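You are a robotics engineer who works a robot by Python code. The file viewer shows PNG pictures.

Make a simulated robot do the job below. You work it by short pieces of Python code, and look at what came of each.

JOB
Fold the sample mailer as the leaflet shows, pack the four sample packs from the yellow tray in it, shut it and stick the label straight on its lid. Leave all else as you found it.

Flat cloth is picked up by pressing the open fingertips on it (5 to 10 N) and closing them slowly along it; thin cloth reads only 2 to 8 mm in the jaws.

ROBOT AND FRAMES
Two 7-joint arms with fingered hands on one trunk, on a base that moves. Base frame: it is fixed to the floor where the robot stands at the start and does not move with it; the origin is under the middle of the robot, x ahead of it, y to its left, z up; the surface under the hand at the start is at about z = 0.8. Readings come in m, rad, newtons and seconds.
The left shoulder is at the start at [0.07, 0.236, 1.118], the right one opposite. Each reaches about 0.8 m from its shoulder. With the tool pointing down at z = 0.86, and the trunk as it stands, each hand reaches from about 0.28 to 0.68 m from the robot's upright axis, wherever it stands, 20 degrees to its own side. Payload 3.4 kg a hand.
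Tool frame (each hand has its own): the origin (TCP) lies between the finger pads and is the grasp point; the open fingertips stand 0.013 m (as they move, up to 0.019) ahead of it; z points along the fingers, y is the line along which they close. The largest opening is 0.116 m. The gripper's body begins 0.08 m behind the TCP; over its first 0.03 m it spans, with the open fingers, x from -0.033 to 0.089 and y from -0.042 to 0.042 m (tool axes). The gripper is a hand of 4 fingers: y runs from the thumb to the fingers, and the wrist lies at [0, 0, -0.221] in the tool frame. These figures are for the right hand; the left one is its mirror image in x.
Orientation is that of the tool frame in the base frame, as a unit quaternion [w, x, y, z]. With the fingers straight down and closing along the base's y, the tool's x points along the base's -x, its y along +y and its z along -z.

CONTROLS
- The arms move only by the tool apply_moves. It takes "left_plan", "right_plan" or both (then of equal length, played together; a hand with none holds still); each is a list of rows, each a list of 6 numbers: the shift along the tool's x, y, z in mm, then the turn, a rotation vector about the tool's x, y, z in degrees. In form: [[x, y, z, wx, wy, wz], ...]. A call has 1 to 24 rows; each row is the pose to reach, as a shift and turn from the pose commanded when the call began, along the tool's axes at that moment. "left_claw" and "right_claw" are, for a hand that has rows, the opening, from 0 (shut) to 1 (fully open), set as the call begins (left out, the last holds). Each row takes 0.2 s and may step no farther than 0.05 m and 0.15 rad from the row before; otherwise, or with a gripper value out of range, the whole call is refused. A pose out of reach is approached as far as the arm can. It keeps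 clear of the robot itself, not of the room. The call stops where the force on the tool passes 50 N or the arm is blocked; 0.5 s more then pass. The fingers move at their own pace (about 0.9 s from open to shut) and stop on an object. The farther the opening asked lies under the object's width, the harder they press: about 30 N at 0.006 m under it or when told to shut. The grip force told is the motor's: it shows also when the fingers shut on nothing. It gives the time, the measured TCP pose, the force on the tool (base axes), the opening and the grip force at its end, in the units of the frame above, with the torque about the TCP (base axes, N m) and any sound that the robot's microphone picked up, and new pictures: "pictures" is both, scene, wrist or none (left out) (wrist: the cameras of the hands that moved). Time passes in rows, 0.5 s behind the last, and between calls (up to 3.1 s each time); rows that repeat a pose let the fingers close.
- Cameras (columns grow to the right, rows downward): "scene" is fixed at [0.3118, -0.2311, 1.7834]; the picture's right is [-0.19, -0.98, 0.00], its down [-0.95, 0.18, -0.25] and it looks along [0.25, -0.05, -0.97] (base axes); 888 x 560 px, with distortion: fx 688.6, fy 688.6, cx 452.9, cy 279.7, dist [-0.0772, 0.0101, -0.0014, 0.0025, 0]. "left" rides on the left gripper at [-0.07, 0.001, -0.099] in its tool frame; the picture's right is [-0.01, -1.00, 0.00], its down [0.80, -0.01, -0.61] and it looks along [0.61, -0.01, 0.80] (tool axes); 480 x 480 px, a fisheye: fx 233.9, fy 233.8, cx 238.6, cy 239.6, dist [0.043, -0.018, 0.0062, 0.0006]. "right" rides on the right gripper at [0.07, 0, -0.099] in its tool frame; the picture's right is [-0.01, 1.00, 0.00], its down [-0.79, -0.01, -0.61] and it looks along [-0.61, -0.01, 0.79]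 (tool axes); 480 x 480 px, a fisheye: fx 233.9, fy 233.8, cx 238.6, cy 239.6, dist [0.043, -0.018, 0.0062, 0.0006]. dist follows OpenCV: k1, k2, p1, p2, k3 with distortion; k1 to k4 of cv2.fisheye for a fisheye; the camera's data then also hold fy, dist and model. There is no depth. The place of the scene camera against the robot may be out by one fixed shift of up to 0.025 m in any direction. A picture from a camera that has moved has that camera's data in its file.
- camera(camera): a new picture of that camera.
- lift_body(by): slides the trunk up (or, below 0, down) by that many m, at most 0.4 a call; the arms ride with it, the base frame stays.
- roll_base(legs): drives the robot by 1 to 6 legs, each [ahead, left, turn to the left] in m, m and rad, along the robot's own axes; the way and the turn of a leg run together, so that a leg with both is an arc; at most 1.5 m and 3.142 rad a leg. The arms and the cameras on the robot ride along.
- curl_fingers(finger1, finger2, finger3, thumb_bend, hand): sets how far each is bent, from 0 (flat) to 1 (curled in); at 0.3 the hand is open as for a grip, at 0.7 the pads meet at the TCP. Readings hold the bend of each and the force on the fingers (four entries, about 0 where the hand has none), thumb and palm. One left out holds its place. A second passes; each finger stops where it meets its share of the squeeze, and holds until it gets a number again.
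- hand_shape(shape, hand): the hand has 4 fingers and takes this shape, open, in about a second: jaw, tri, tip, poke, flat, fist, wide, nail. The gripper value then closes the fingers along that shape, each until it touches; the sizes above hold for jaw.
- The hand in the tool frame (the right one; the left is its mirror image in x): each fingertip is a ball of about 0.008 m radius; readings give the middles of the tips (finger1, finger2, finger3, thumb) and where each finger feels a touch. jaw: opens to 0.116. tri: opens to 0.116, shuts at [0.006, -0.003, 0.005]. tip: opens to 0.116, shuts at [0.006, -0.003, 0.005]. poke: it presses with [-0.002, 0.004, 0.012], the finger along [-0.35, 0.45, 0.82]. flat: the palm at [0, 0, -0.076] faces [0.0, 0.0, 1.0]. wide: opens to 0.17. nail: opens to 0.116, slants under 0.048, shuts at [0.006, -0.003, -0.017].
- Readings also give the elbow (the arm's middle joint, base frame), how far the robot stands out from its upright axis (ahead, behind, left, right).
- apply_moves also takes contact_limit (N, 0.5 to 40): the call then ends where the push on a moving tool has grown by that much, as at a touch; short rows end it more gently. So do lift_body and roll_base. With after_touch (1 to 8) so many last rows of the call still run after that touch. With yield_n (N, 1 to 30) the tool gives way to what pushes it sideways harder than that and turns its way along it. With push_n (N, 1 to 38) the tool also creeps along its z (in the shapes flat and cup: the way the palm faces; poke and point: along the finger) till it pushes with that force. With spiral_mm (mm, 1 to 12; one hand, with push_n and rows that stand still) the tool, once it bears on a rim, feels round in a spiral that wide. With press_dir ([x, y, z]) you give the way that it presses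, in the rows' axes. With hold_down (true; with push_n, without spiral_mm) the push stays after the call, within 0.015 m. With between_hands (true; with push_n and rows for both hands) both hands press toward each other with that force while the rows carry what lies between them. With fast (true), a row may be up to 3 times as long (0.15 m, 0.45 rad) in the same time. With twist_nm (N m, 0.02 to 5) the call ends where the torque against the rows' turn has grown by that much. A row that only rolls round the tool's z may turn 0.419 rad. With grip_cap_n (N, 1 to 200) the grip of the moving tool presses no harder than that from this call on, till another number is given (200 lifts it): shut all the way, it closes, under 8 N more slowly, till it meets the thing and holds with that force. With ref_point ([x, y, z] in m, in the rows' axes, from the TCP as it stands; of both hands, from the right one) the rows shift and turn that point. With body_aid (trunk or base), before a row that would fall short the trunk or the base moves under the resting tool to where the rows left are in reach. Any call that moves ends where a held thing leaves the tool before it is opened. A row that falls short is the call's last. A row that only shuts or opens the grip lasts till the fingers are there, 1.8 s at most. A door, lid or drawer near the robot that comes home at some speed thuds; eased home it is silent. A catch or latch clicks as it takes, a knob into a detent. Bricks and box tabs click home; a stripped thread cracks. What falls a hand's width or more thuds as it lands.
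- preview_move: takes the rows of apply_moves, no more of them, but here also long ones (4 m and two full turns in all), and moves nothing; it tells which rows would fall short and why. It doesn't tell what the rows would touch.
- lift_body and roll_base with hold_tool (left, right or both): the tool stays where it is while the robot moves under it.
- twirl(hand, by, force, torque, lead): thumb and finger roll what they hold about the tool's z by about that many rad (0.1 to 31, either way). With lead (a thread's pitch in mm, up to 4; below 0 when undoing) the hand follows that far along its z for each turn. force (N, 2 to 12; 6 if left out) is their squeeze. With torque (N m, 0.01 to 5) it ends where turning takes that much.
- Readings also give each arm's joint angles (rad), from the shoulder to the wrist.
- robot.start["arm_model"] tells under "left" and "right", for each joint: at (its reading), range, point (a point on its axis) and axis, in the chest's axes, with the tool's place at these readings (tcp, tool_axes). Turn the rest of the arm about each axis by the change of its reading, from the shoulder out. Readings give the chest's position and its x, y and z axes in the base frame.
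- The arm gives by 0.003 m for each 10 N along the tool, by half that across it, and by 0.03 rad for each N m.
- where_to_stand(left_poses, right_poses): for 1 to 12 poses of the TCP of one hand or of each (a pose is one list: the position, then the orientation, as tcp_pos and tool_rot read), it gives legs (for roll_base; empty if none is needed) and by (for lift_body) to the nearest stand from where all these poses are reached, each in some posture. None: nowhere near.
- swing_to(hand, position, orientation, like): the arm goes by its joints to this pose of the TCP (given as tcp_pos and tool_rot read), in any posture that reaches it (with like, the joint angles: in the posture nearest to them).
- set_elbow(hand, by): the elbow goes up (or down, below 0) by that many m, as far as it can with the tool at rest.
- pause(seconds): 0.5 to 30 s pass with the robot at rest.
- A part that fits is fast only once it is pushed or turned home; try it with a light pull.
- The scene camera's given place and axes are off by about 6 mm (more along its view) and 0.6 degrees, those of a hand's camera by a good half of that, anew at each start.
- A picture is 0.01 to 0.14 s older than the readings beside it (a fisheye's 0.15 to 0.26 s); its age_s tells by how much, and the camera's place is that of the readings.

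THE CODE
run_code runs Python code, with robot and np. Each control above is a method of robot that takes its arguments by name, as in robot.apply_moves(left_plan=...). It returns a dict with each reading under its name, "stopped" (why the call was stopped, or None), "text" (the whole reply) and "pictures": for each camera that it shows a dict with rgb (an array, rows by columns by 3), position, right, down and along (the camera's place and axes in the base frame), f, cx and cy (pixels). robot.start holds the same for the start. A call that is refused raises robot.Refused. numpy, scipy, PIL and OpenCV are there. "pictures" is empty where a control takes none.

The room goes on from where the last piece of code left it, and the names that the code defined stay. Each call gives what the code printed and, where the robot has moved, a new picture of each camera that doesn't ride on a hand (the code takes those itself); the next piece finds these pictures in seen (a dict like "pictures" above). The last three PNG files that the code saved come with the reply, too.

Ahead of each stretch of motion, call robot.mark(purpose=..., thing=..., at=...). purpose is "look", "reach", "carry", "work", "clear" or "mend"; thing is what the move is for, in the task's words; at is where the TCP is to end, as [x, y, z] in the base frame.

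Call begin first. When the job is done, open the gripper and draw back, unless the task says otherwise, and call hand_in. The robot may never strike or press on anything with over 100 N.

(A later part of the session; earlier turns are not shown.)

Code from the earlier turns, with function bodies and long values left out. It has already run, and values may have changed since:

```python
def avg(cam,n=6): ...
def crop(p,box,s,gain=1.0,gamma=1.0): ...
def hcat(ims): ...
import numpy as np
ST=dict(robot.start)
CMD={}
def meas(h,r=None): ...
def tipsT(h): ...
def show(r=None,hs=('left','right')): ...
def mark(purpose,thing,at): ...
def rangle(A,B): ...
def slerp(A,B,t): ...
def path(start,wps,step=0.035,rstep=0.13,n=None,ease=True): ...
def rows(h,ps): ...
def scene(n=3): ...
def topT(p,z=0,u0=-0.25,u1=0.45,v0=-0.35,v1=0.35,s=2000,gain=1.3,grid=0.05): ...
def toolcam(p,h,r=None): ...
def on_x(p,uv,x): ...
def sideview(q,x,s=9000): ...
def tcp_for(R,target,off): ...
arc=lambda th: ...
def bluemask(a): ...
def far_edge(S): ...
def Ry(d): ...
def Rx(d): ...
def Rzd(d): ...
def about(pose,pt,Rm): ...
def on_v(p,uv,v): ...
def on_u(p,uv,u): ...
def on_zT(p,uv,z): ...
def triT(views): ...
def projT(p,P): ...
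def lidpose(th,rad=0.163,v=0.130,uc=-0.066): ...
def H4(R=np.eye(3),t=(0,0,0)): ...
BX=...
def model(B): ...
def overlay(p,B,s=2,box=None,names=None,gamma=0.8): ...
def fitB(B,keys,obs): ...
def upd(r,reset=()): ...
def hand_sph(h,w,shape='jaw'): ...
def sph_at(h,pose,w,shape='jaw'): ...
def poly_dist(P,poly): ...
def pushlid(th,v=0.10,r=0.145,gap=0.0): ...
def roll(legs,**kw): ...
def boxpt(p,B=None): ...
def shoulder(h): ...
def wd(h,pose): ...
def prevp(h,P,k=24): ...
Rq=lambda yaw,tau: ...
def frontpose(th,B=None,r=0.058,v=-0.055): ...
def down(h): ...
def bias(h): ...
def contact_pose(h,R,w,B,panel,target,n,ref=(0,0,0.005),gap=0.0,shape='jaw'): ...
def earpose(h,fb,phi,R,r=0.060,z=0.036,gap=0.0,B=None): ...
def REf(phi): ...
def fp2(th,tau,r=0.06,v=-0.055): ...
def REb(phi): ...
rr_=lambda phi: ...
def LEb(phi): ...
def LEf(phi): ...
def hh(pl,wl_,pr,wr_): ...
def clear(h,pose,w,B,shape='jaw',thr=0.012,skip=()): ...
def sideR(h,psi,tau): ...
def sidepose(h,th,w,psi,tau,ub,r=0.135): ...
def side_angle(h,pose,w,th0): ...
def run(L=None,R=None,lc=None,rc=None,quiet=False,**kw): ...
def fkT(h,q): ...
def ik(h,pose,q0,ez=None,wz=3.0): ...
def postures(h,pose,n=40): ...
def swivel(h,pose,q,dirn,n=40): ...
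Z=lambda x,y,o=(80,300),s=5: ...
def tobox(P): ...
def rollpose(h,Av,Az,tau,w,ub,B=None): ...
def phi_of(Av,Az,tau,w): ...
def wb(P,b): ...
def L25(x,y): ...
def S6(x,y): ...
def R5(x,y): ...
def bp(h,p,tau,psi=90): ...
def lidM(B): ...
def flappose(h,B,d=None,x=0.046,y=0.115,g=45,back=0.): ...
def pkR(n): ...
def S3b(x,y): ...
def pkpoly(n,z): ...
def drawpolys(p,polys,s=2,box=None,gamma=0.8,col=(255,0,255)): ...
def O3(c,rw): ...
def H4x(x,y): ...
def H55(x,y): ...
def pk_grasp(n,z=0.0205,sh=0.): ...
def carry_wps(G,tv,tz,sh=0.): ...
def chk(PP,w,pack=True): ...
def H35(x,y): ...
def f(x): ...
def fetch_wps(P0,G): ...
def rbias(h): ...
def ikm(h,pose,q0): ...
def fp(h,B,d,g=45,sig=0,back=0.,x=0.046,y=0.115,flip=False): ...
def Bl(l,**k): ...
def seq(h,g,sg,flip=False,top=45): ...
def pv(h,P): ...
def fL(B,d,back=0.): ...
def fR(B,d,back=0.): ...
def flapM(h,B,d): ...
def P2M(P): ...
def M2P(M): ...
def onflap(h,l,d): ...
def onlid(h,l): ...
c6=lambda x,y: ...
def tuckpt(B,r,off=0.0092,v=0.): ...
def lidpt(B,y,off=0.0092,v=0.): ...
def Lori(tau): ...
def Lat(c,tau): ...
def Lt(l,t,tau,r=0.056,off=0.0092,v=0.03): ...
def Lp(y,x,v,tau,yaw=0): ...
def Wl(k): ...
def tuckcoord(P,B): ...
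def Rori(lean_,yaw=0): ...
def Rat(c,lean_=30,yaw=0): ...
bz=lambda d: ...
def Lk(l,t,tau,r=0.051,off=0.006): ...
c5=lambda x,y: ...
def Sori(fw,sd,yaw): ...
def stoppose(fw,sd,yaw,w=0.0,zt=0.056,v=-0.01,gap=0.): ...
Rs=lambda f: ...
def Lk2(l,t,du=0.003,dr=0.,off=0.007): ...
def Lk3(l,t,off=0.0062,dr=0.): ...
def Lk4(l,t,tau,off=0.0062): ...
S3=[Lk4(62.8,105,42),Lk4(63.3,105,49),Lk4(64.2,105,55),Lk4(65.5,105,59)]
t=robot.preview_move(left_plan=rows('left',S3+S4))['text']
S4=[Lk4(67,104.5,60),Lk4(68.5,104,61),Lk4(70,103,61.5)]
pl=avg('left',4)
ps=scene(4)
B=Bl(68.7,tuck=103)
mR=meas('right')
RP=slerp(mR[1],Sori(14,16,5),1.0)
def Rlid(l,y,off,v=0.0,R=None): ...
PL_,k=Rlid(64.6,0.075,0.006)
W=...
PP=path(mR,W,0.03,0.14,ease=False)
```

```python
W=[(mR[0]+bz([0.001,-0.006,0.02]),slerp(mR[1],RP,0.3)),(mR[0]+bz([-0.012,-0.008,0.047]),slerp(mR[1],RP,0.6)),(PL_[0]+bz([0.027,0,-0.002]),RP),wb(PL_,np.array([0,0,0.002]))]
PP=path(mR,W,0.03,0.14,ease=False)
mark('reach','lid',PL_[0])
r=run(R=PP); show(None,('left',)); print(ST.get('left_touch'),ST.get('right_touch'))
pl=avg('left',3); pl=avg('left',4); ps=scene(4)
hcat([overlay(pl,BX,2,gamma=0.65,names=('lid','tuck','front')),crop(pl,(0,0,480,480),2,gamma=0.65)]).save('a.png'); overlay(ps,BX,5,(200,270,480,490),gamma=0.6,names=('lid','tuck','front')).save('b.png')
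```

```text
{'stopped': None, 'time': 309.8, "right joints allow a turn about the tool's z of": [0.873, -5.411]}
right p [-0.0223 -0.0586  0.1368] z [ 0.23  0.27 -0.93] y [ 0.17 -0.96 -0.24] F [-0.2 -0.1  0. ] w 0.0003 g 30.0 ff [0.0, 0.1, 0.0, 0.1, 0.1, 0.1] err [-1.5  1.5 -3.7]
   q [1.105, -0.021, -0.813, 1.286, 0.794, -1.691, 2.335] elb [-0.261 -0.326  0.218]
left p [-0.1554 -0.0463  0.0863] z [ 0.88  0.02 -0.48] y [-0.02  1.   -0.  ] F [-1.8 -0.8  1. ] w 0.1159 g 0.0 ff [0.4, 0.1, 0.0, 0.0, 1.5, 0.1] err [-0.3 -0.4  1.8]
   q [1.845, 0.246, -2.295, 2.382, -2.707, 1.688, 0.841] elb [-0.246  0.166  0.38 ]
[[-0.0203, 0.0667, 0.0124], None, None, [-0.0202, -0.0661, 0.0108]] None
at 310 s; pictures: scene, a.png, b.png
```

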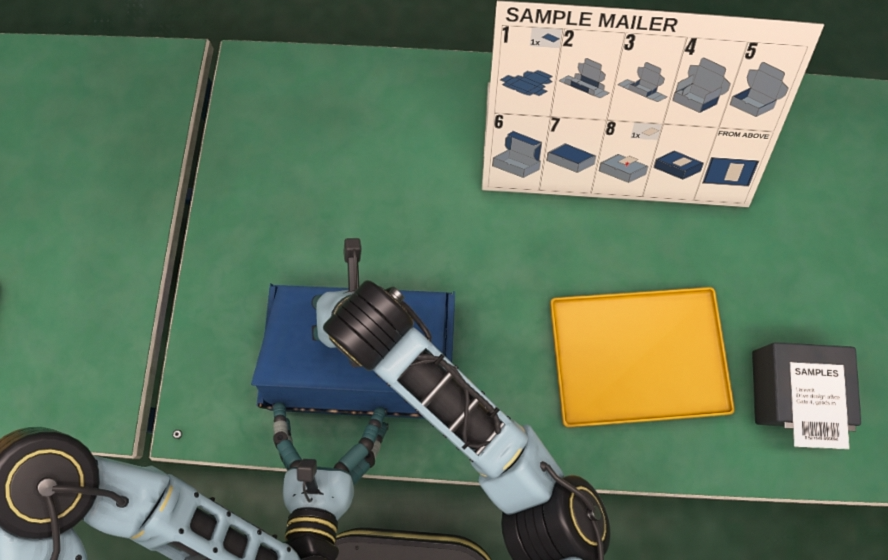

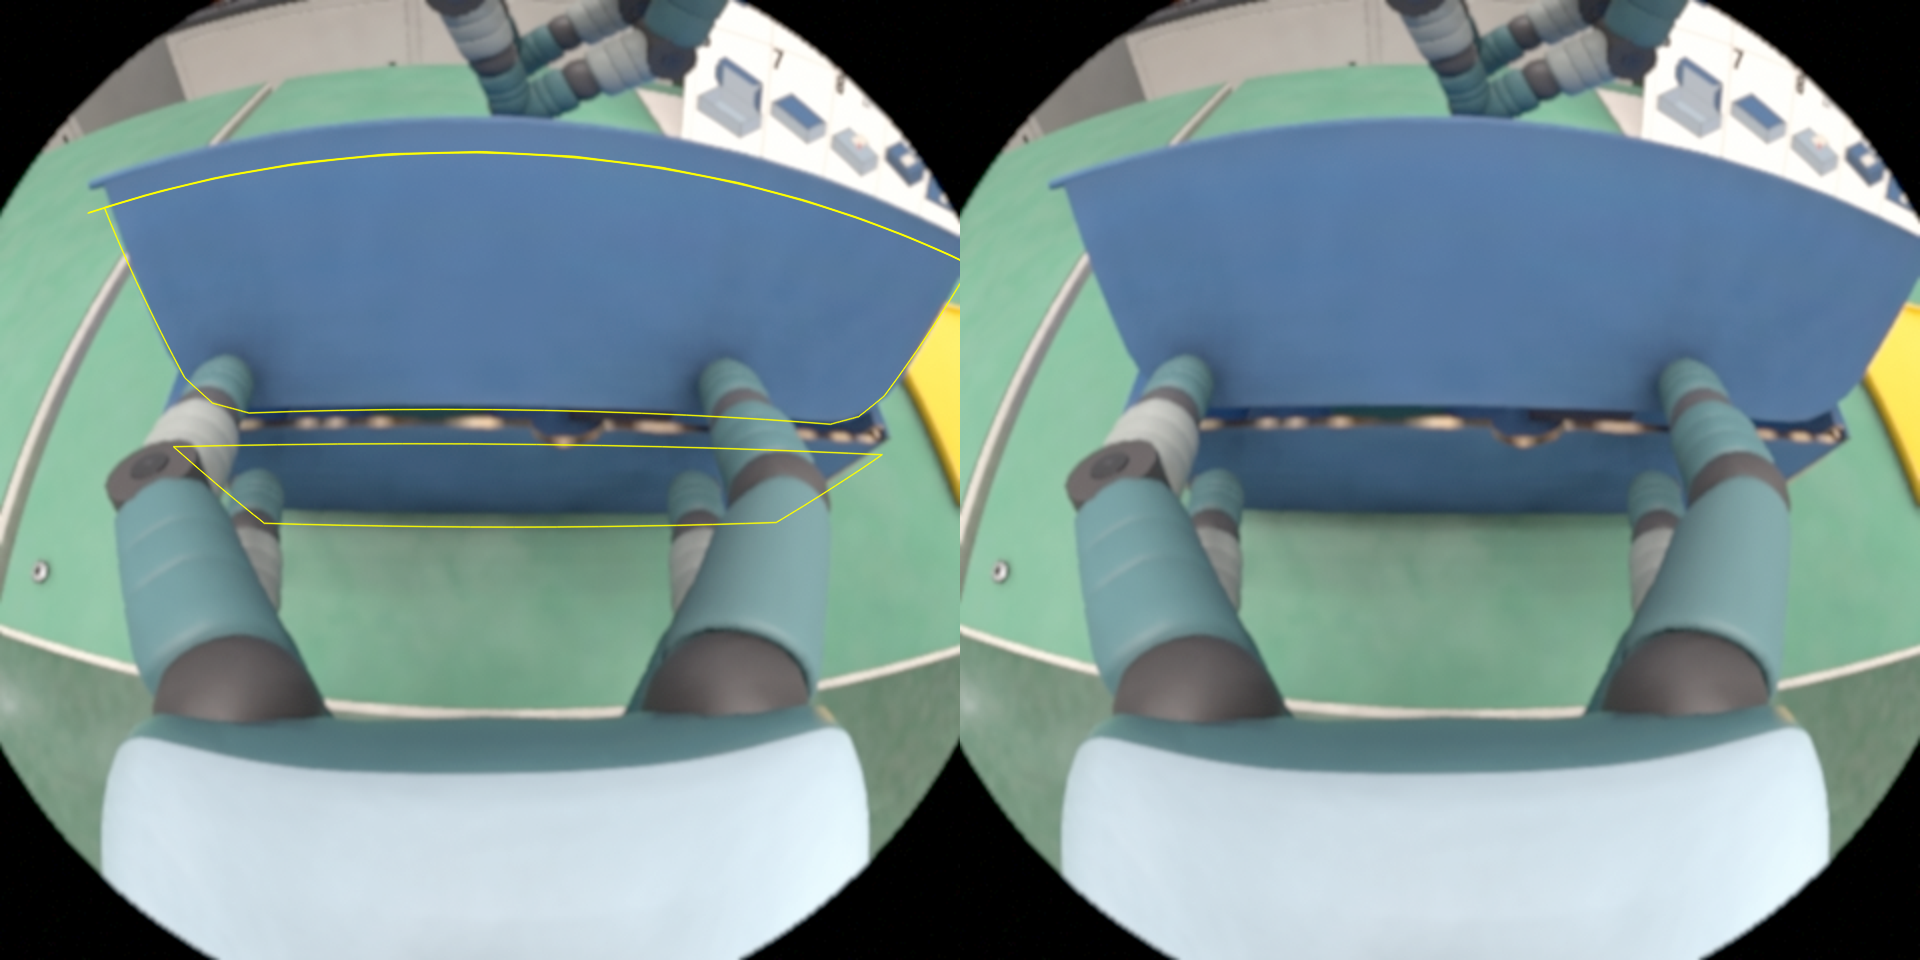

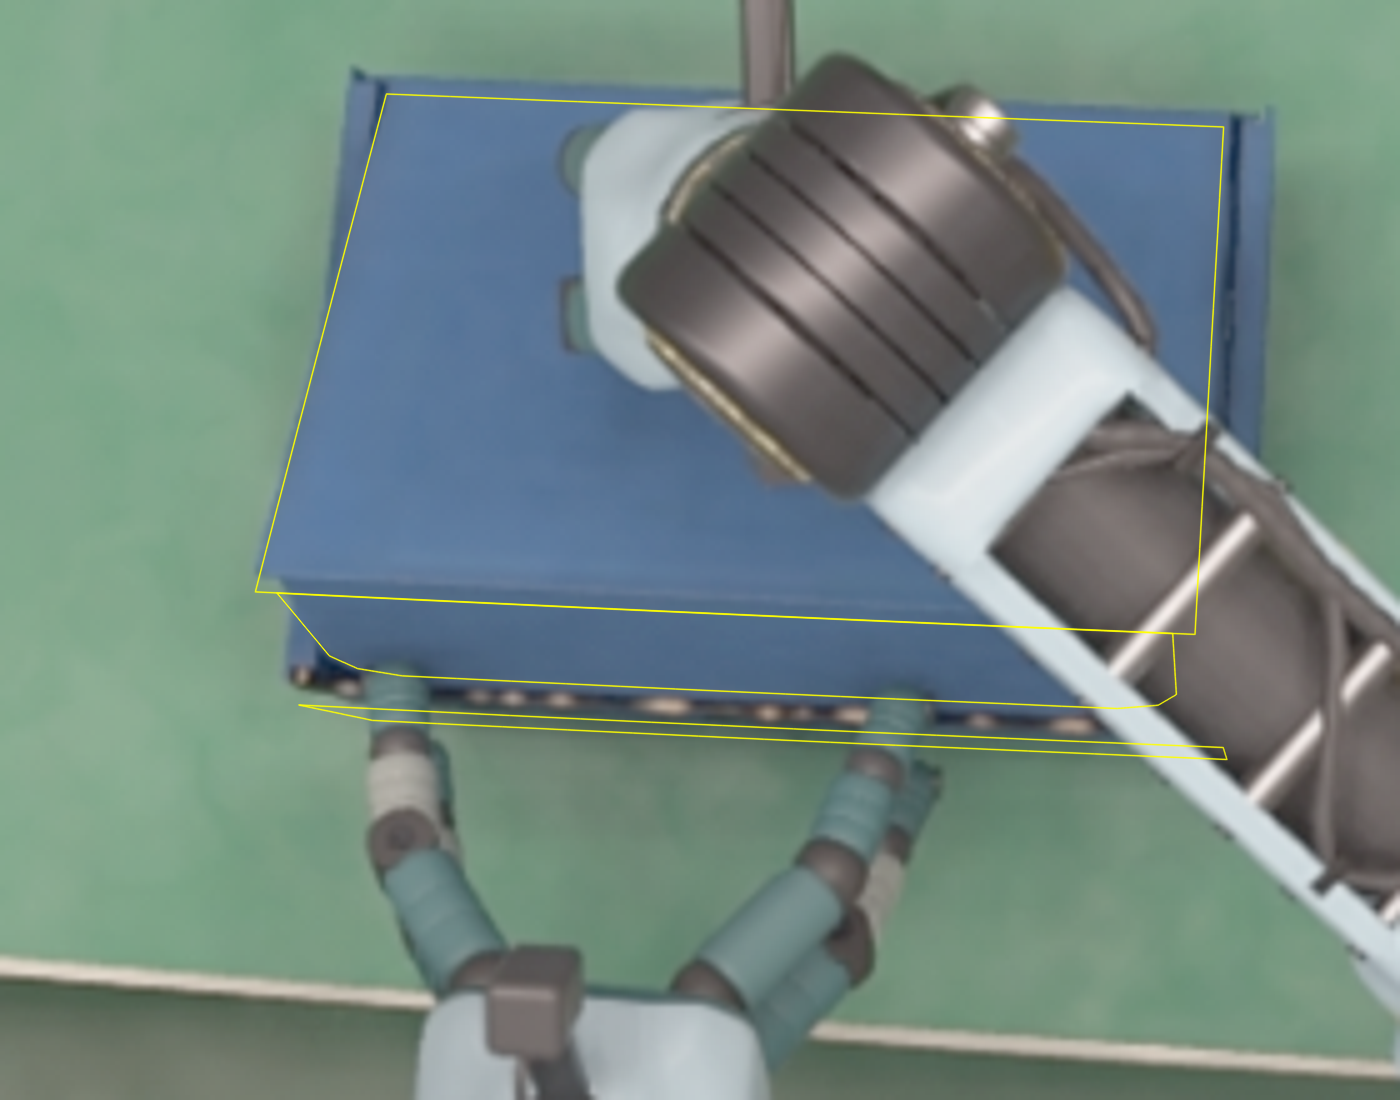

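```python
BX.update(u=-0.0551,v=-0.0698,a=1.3,lid=64.0,tuck=100)
for h in CMD: CMD[h]=meas(h)
print(clear('right',meas('right'),0,BX,thr=0.02))
nin=lidM(BX)[:3,2]; p0,R0=CMD['right']
mark('work','lid',p0+nin*0.004)
r=run(R=[(p0+nin*d,R0) for d in (0.0012,0.0024,0.0036,0.0048,0.006,0.0072)],contact_limit=2.0)
print(ST.get('right_touch')); show(None,('left',))
pl=avg('left',3); pl=avg('left',4)
hcat([overlay(pl,BX,2,gamma=0.65,names=('lid','tuck','front')),crop(pl,(120,150,360,270),4,gamma=0.65)]).save('a.png')
```

```text
{'lid': (0, 20)}
{'stopped': "stopped in row 6 (right hand): the force on the tool changed by as much as was asked; the commanded pose now lies on the row's line, as far along as the tool got", 'time': 311.5, "right joints allow a turn about the tool's z of": [0.873, -5.411], 'stopped in row 6 (right hand)': "the force on the tool changed by as much as was asked; the commanded pose now lies on the row's line, as far along as the tool got"}
right p [-0.0246 -0.0601  0.1368] z [ 0.23  0.27 -0.93] y [ 0.17 -0.96 -0.23] F [ 0.6  0.9 -0.1] w 0.0003 g 29.7 ff [0.0, 0.0, 0.0, 0.0, 0.0, 0.1] err [0. 0. 0.]
   q [1.098, -0.016, -0.812, 1.3, 0.794, -1.698, 2.337] elb [-0.264 -0.328  0.219]
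None
left p [-0.1554 -0.0463  0.0863] z [ 0.88  0.02 -0.48] y [-0.02  1.   -0.  ] F [-2.3  0.5  0.2] w 0.116 g 0.1 ff [0.6, 0.0, 0.0, 0.0, 1.2, 0.0] err [0. 0. 0.]
   q [1.845, 0.246, -2.295, 2.382, -2.707, 1.688, 0.841] elb [-0.246  0.166  0.38 ]
at 312 s; pictures: scene, a.png
```

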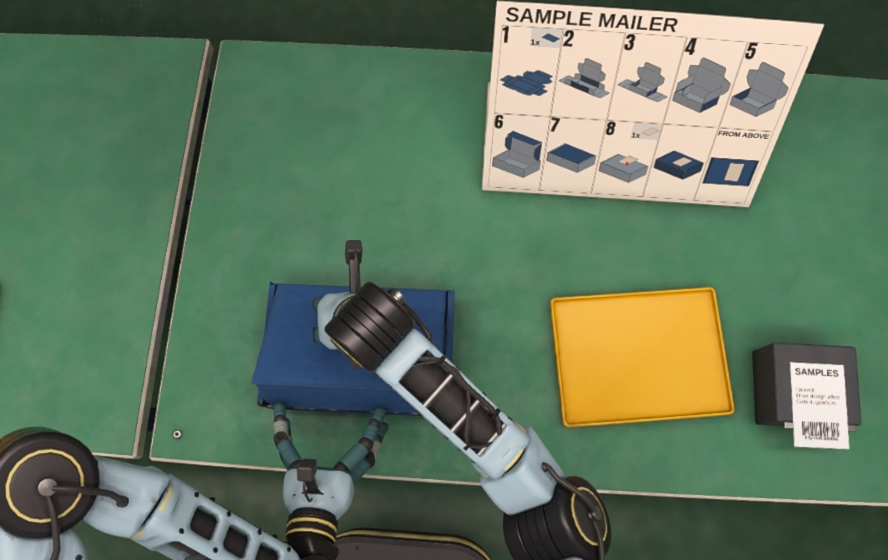

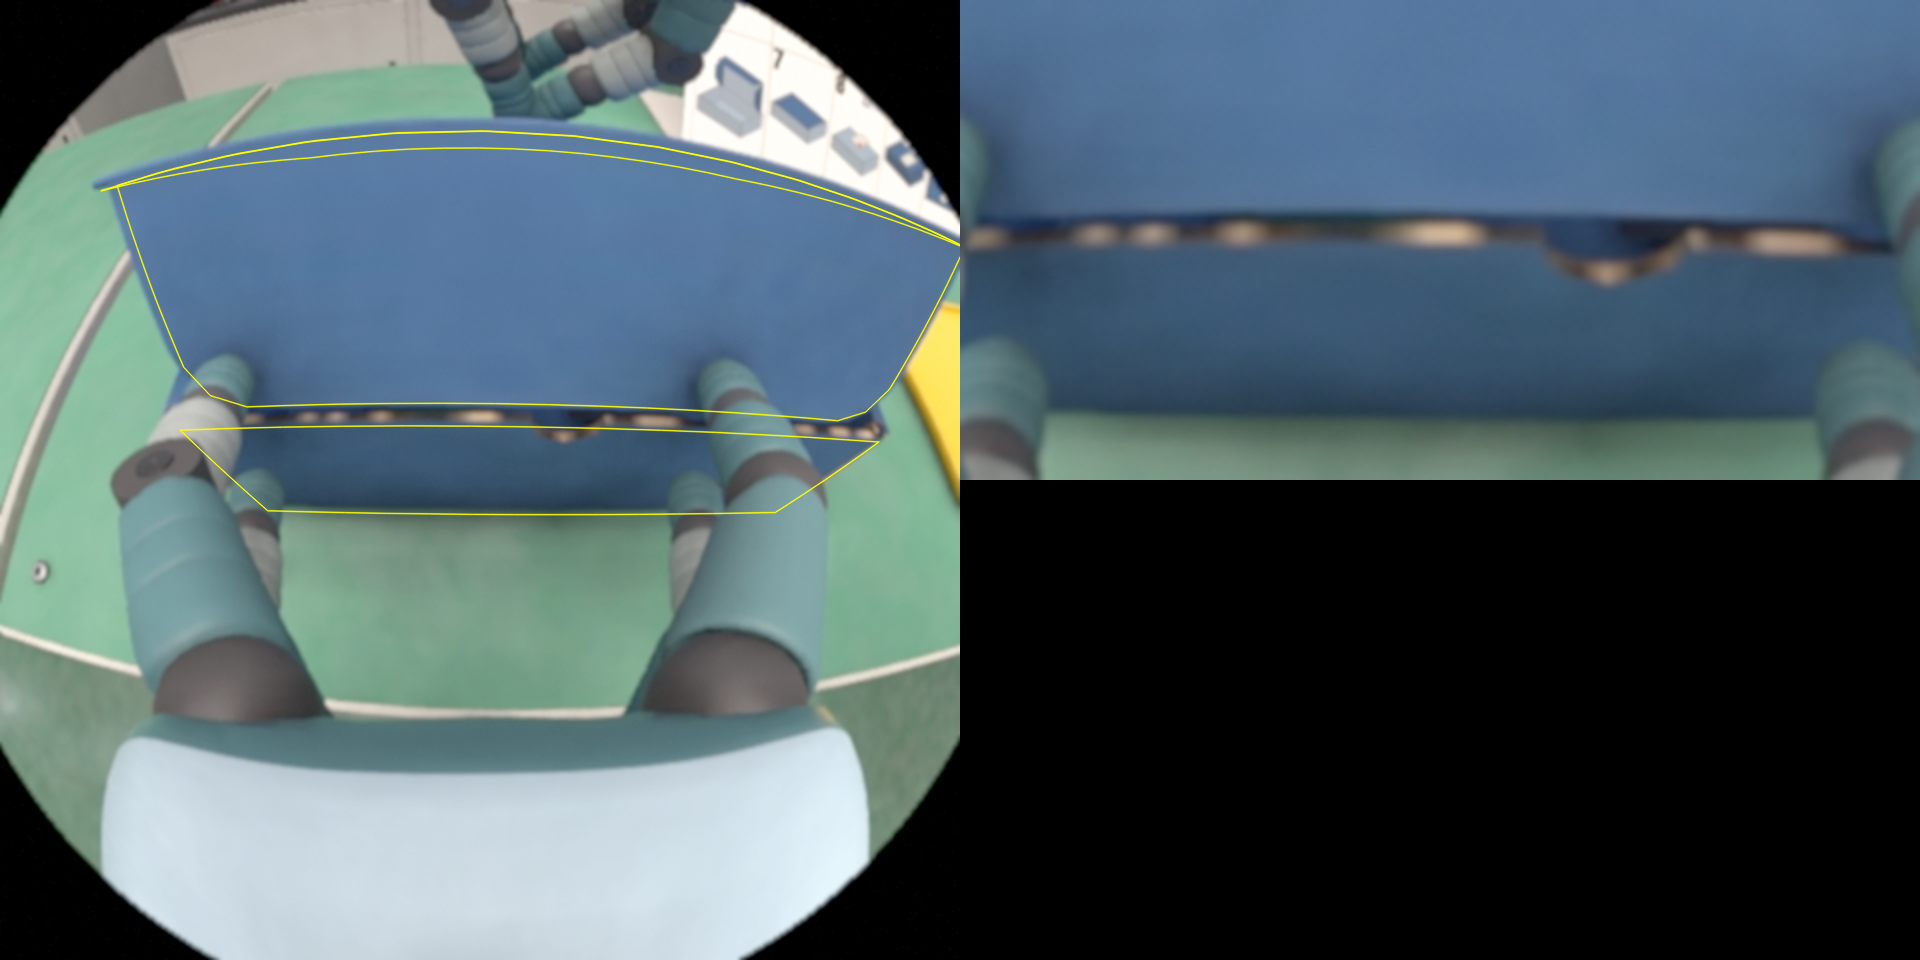

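```python
mark('work','lid',CMD['right'][0])
r=run(R=[CMD['right']]*3,push_n=3,hold_down=True); print(ST.get('right_touch'))
pL=CMD['left']
mark('work','tuck flap',pL[0]+bz([0.0075,0,0.0015]))
r=run(L=[wb(pL,bz([0.004,0,0.001])),wb(pL,bz([0.0075,0,0.0015]))]); show(None,('right',)); print(ST.get('right_touch'))
pl=avg('left',3); pl=avg('left',4); ps=scene(4)
hcat([overlay(pl,BX,2,gamma=0.65,names=('lid','tuck','front')),crop(pl,(120,150,360,270),4,gamma=0.65)]).save('a.png'); overlay(ps,BX,5,(200,270,480,490),gamma=0.6,names=('lid','tuck','front')).save('b.png')
```

```text
{'stopped': None, 'time': 312.4, "right joints allow a turn about the tool's z of": [0.873, -5.411]}
right p [-0.0232 -0.0602  0.1353] z [ 0.23  0.27 -0.93] y [ 0.17 -0.96 -0.23] F [-0.1 -0.1  2.6] w 0.0003 g 30.0 ff [0.0, 0.0, 0.1, 0.1, 0.1, 0.1] err [0. 0. 0.]
   q [1.098, -0.017, -0.812, 1.292, 0.794, -1.695, 2.334] elb [-0.265 -0.328  0.219]
None
{'stopped': None, 'time': 313.2, "left joints allow a turn about the tool's z of": [1.92, -2.269]}
left p [-0.1498 -0.0452  0.0886] z [ 0.88  0.02 -0.48] y [-0.02  1.   -0.  ] F [-3.2  0.1 -0.5] w 0.1157 g 0.0 ff [1.0, 0.1, 0.0, 0.1, 1.8, 0.0] err [-1.9  0.9  0.8]
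   q [1.855, 0.258, -2.293, 2.368, -2.702, 1.663, 0.826] elb [-0.246  0.165  0.383]
right p [-0.0227 -0.06    0.1355] z [ 0.23  0.27 -0.93] y [ 0.17 -0.96 -0.23] F [ 1.4 -0.   2.7] w 0.0003 g 30.2 ff [0.1, 0.1, 0.1, 0.0, 0.0, 0.0] err [0.5 0.1 0.2]
   q [1.1, -0.017, -0.812, 1.292, 0.794, -1.693, 2.334] elb [-0.265 -0.328  0.219]
None
at 313 s; pictures: scene, a.png, b.png
```

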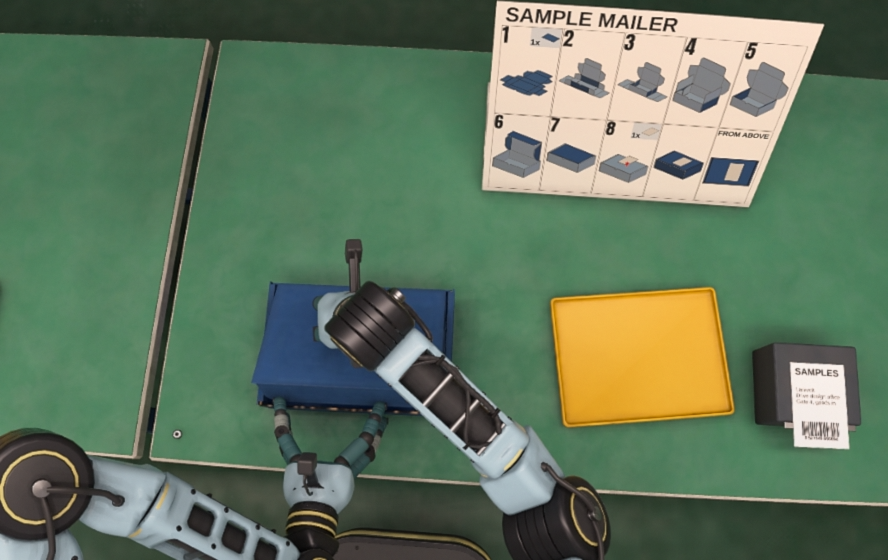

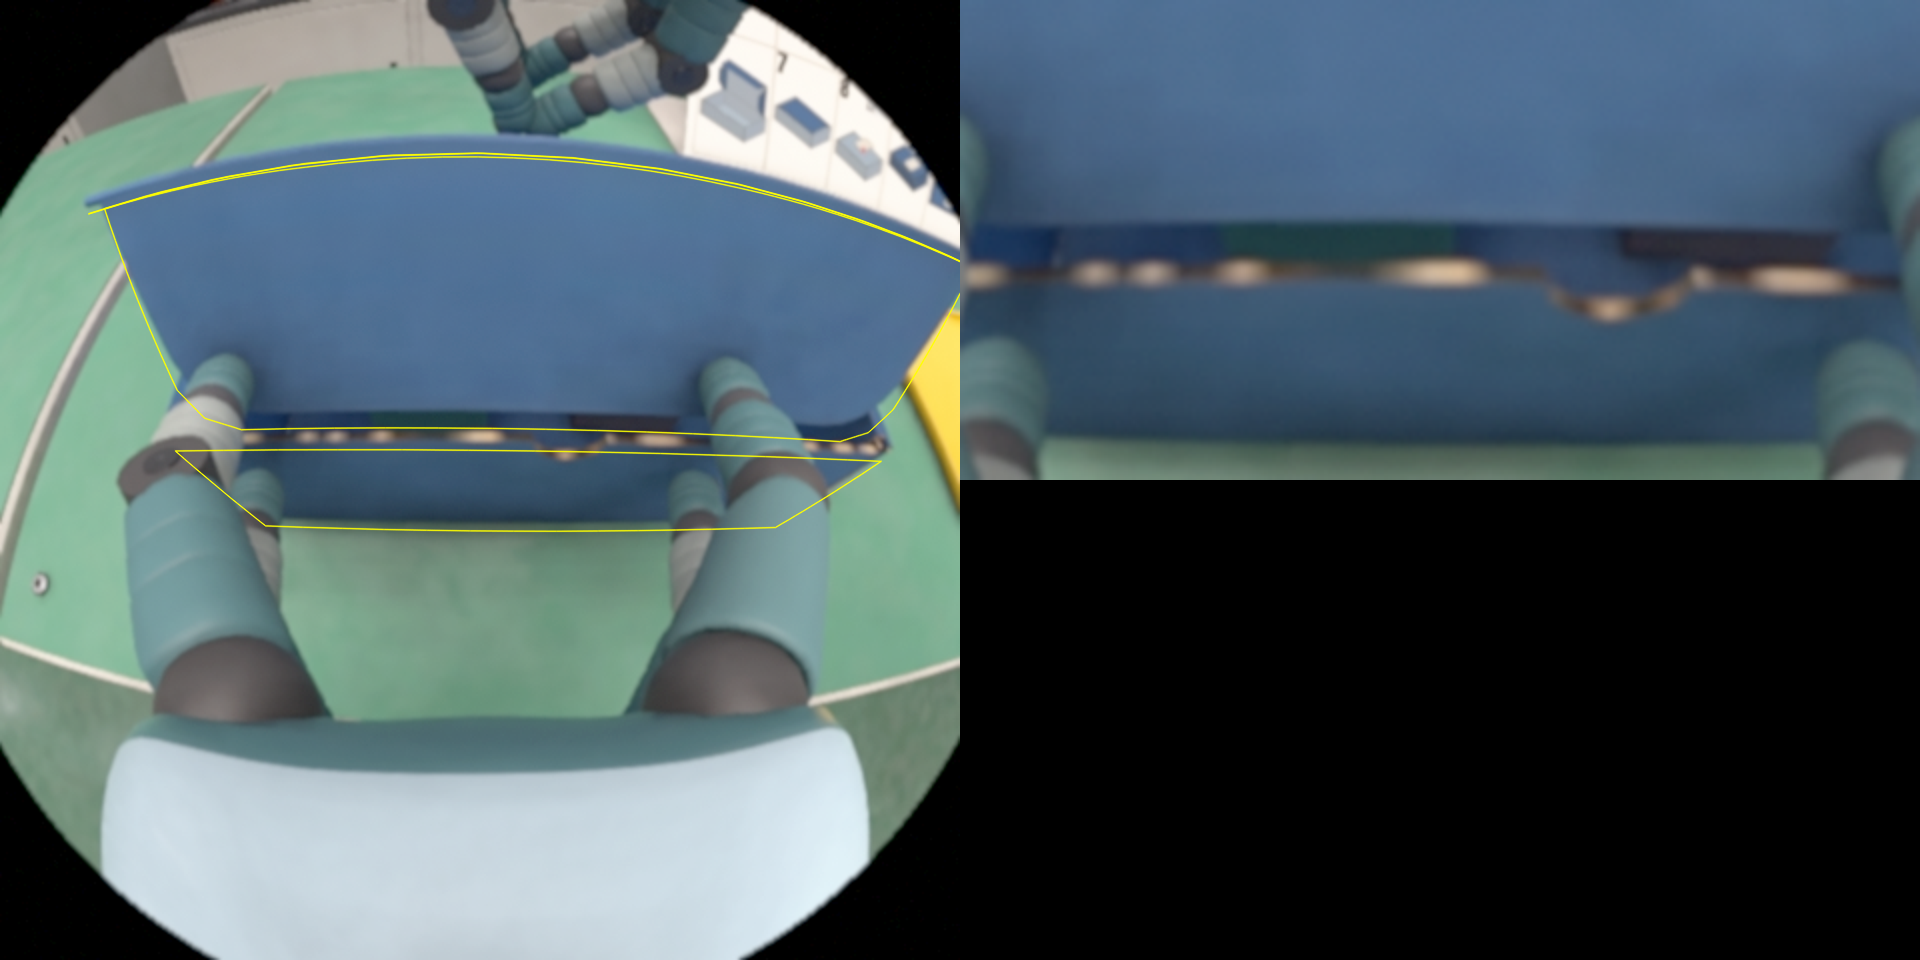

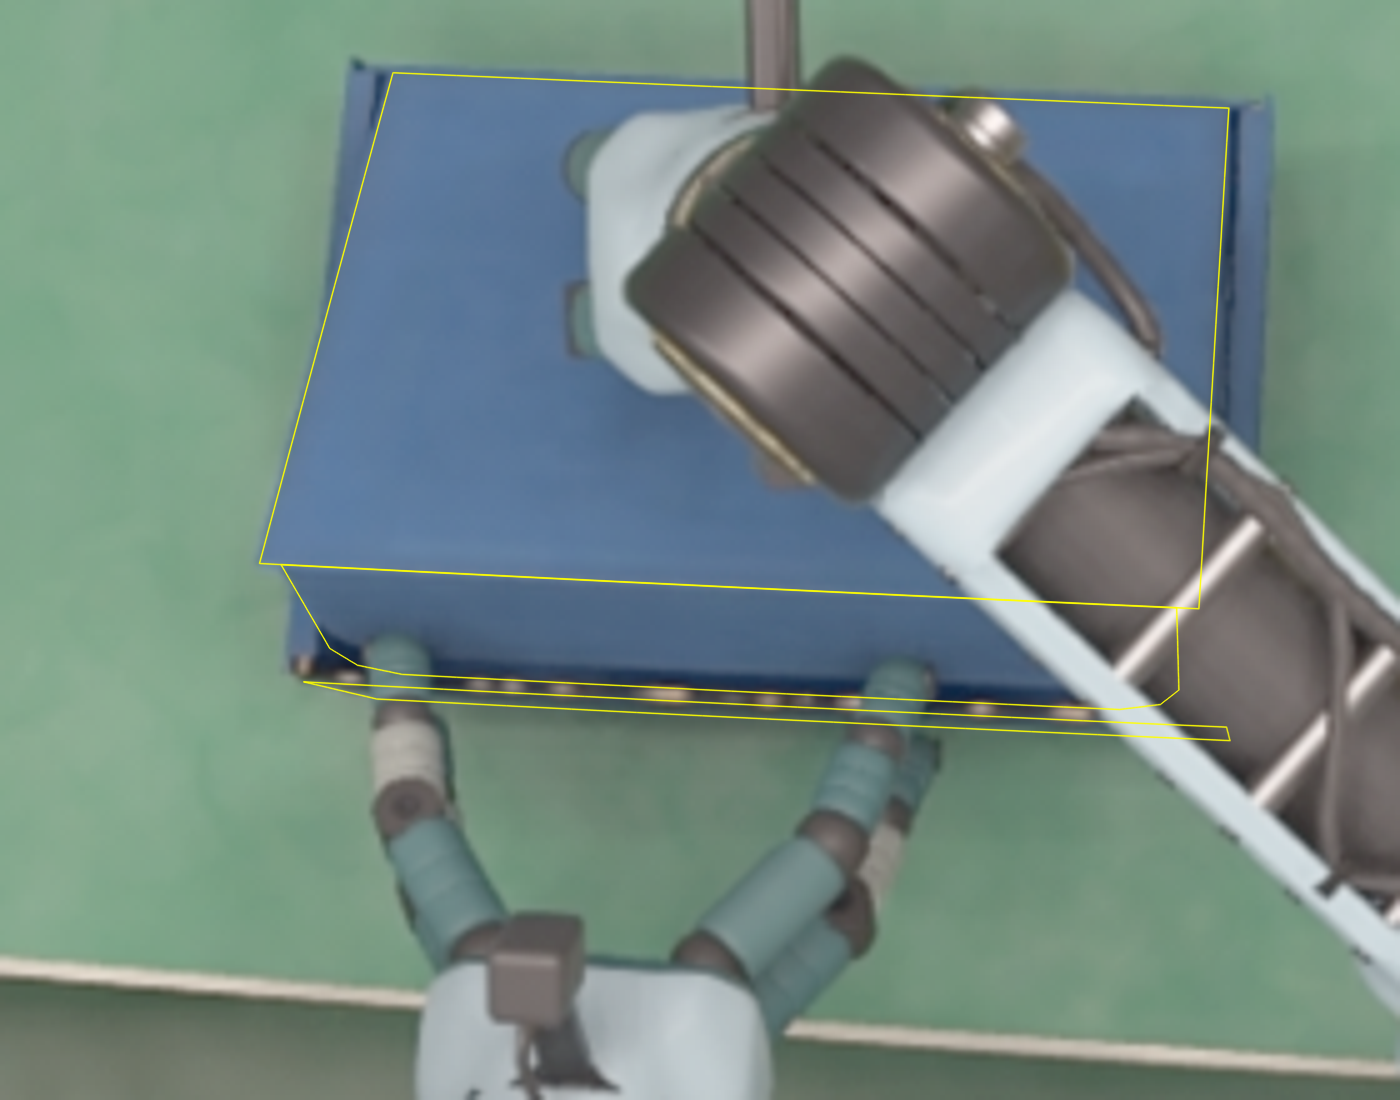

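```python
BX.update(u=-0.0527,v=-0.0692,a=1.25,lid=64.0,tuck=103)
for h in CMD: CMD[h]=meas(h)
pR0,RR0=CMD['right']; cR0=pR0+RR0@np.array([-0.019,0.008,0.005]); lc0=(np.linalg.inv(lidM(BX))@np.r_[cR0,1]); print(lc0.round(4))
def Rarc(l): return (pR0+(lidM(Bl(l))@lc0)[:3]-cR0,RR0)
pL=CMD['left']
ls=[64.7,66,68,70.5,73,75]
mark('work','lid',Rarc(75)[0])
r=run(L=[wb(pL,bz([0.0015,0,0])),wb(pL,bz([0.003,0,-0.001])),wb(pL,bz([0.003,0,-0.003])),wb(pL,bz([0.002,0,-0.005])),wb(pL,bz([0.0005,0,-0.006])),wb(pL,bz([-0.001,0,-0.006]))],R=[Rarc(l) for l in ls],contact_limit=14)
pl=avg('left',3); pl=avg('left',4); ps=scene(4); B=Bl(74,tuck=98)
hcat([overlay(pl,B,2,gamma=0.65,names=('lid','tuck','front')),crop(pl,(0,0,480,480),2,gamma=0.65)]).save('a.png'); crop(ps,(200,270,480,490),5,gamma=0.6).save('b.png')
```

```text
[ 0.0828  0.0005 -0.0071  1.    ]
{'stopped': None, 'time': 314.9, "left joints allow a turn about the tool's z of": [1.92, -2.269], "right joints allow a turn about the tool's z of": [0.873, -5.411]}
left p [-0.1498 -0.0455  0.0805] z [ 0.88  0.02 -0.47] y [-0.02  1.   -0.  ] F [-3.6  0.2 -1.6] w 0.1157 g 0.0 ff [0.8, 0.0, 0.1, 0.0, 3.4, 0.1] err [ 1.  -0.2 -2.1]
   q [1.838, 0.248, -2.307, 2.36, -2.719, 1.669, 0.836] elb [-0.247  0.166  0.379]
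right p [-0.0307 -0.0608  0.1223] z [ 0.23  0.28 -0.93] y [ 0.17 -0.96 -0.24] F [5.4 0.  6.6] w 0.0003 g 30.3 ff [0.0, 0.0, 0.1, 0.0, 0.0, 0.1] err [-0.9 -0.7  1.1]
   q [1.056, 0.0, -0.824, 1.34, 0.777, -1.682, 2.347] elb [-0.265 -0.333  0.206]
at 315 s; pictures: scene, a.png, b.png
```

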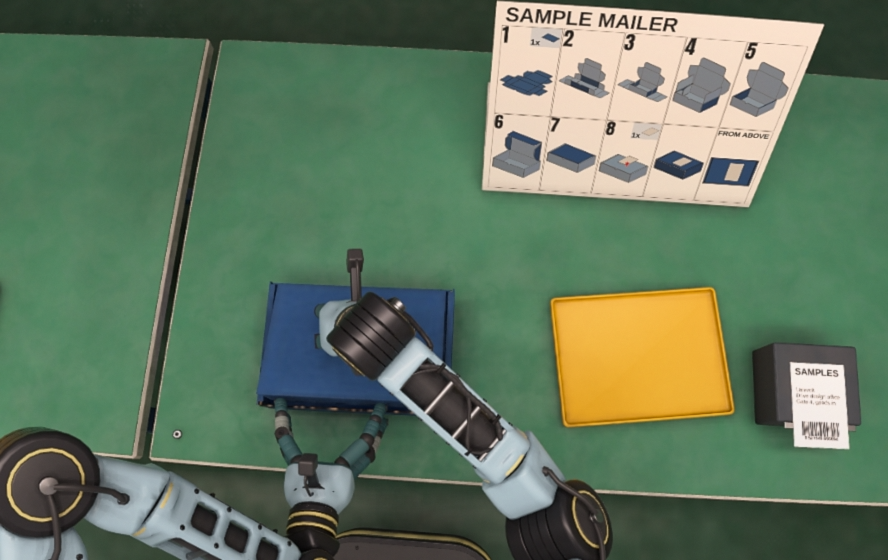

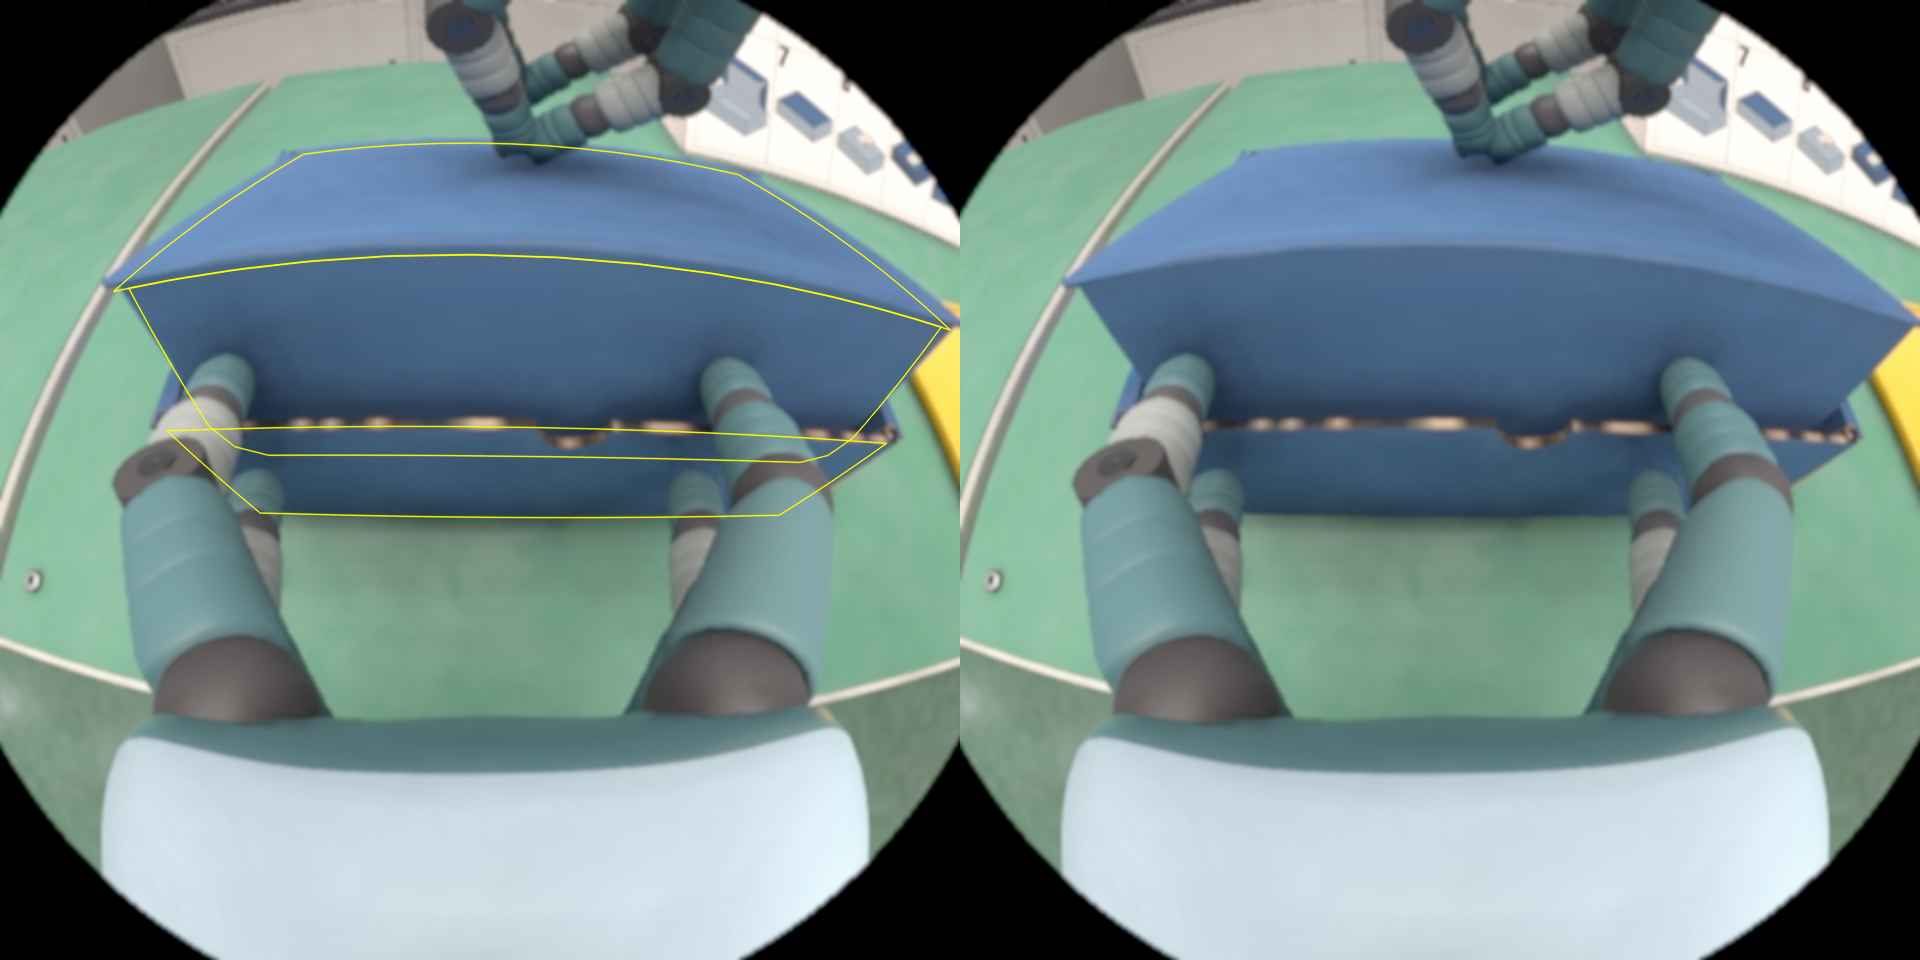

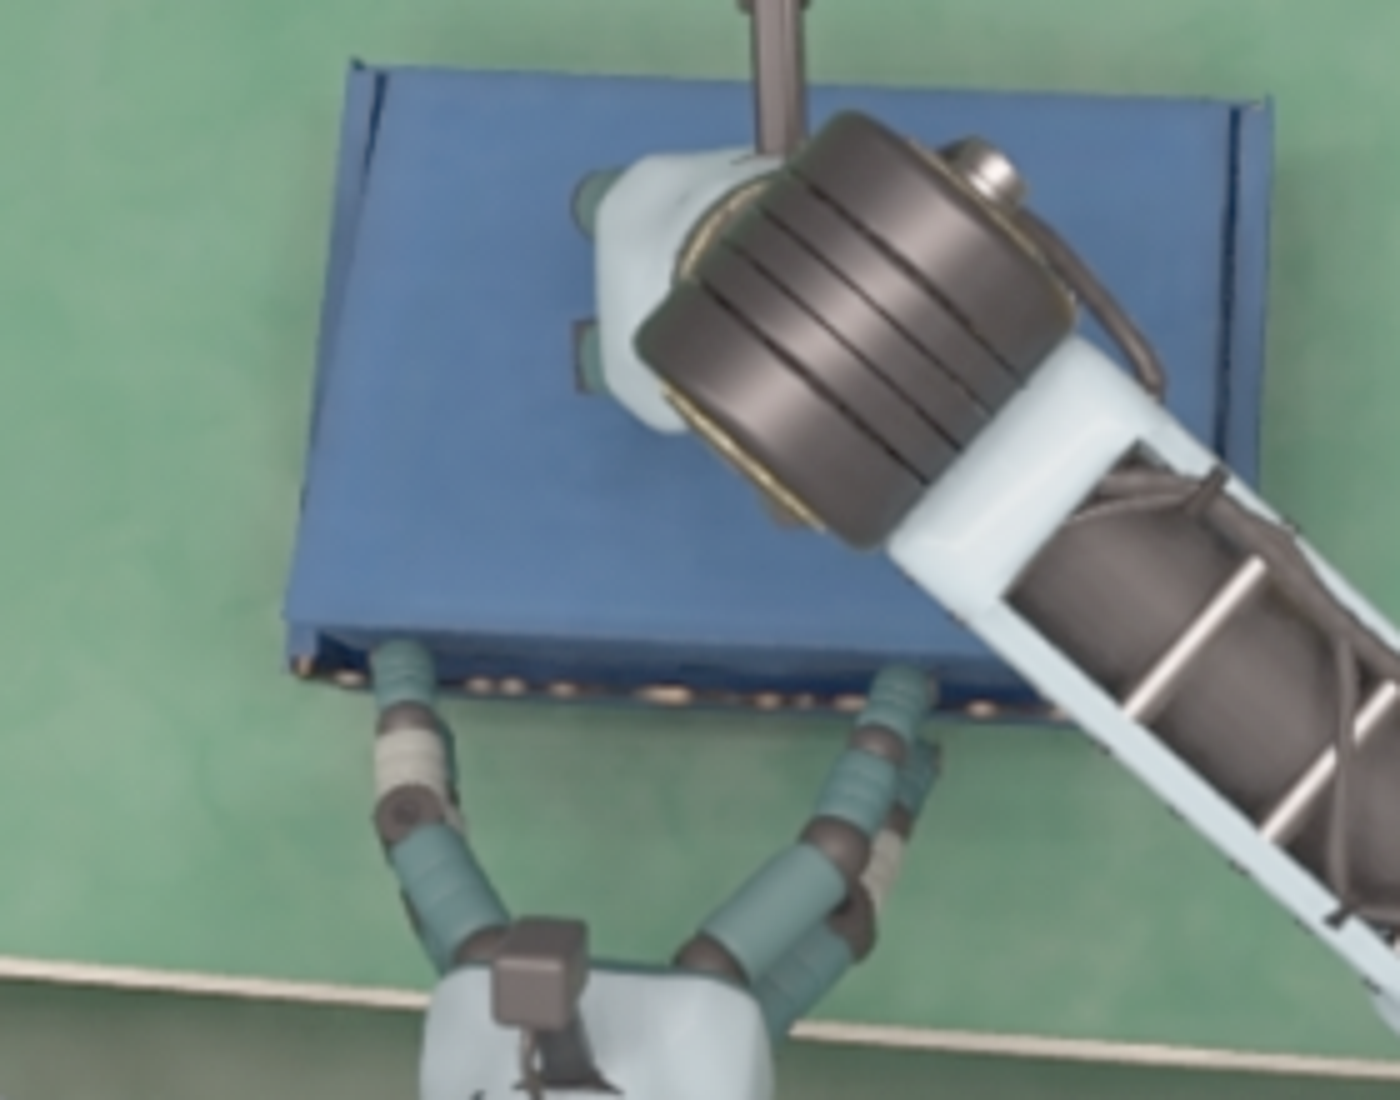

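```python
CMD['left']=meas('left'); pL=CMD['left']
LB=[(pL[0]+bz([-0.006,0,0.002]),Lori(60)),(pL[0]+bz([-0.013,-0.002,0.008]),Lori(56)),(pL[0]+bz([-0.02,-0.004,0.016]),Lori(52)),(pL[0]+bz([-0.026,-0.006,0.024]),Lori(48))]
prevp('left',LB)
ls=[76,78.5,81.5,84.5,87,89,90.5,92]
print([tobox(Rarc(l)[0]).round(4) for l in ls],clear('right',Rarc(92),0,Bl(91),thr=0.02))
mark('work','lid',Rarc(92)[0])
r=run(L=LB,R=[Rarc(l) for l in ls],contact_limit=14)
print(tobox(tipsT('right')).round(4))
pl=avg('left',3); pl=avg('left',4); ps=scene(4); B=Bl(91,tuck=90)
hcat([overlay(pl,B,2,gamma=0.65,names=('lid','front')),crop(pl,(0,0,480,480),2,gamma=0.65)]).save('a.png'); crop(ps,(200,270,480,490),5,gamma=0.6).save('b.png')
```

```text
every row is in reach
[array([0.0226, 0.0085, 0.1199]), array([0.0214, 0.0085, 0.1164]), array([0.0202, 0.0085, 0.1123]), array([0.0193, 0.0085, 0.108 ]), array([0.0186, 0.0085, 0.1044]), array([0.0182, 0.0085, 0.1016]), array([0.018 , 0.0085, 0.0994]), array([0.0178, 0.0085, 0.0972])] {'lid': (-4, 20)}
{'stopped': None, 'time': 317.5, "left joints allow a turn about the tool's z of": [3.316, -2.967], "right joints allow a turn about the tool's z of": [0.873, -5.585]}
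left p [-0.1772 -0.0528  0.1062] z [ 0.74  0.01 -0.67] y [-0.02  1.   -0.  ] F [1.2 0.  0.2] w 0.1157 g 0.0 ff [0.0, 0.0, 0.0, 0.0, 0.0, 0.0] err [-1.5 -0.8  1.7]
   q [1.93, 0.382, -2.101, 2.442, -2.382, 1.527, 0.663] elb [-0.259  0.198  0.405]
right p [-0.0369 -0.0593  0.0984] z [ 0.23  0.27 -0.93] y [ 0.17 -0.96 -0.23] F [ 0.6 -0.7  3.1] w 0.0003 g 30.6 ff [0.0, 0.1, 0.0, 0.1, 0.0, 0.1] err [-1.8  1.   1.2]
   q [1.002, 0.014, -0.843, 1.367, 0.754, -1.653, 2.353] elb [-0.273 -0.336  0.193]
[[ 0.0356  0.0073  0.0976]
 [-0.0014  0.0064  0.0883]
 [-0.002   0.0144  0.0905]
 [ 0.0333  0.0157  0.1003]]
at 318 s; pictures: scene, a.png, b.png
```

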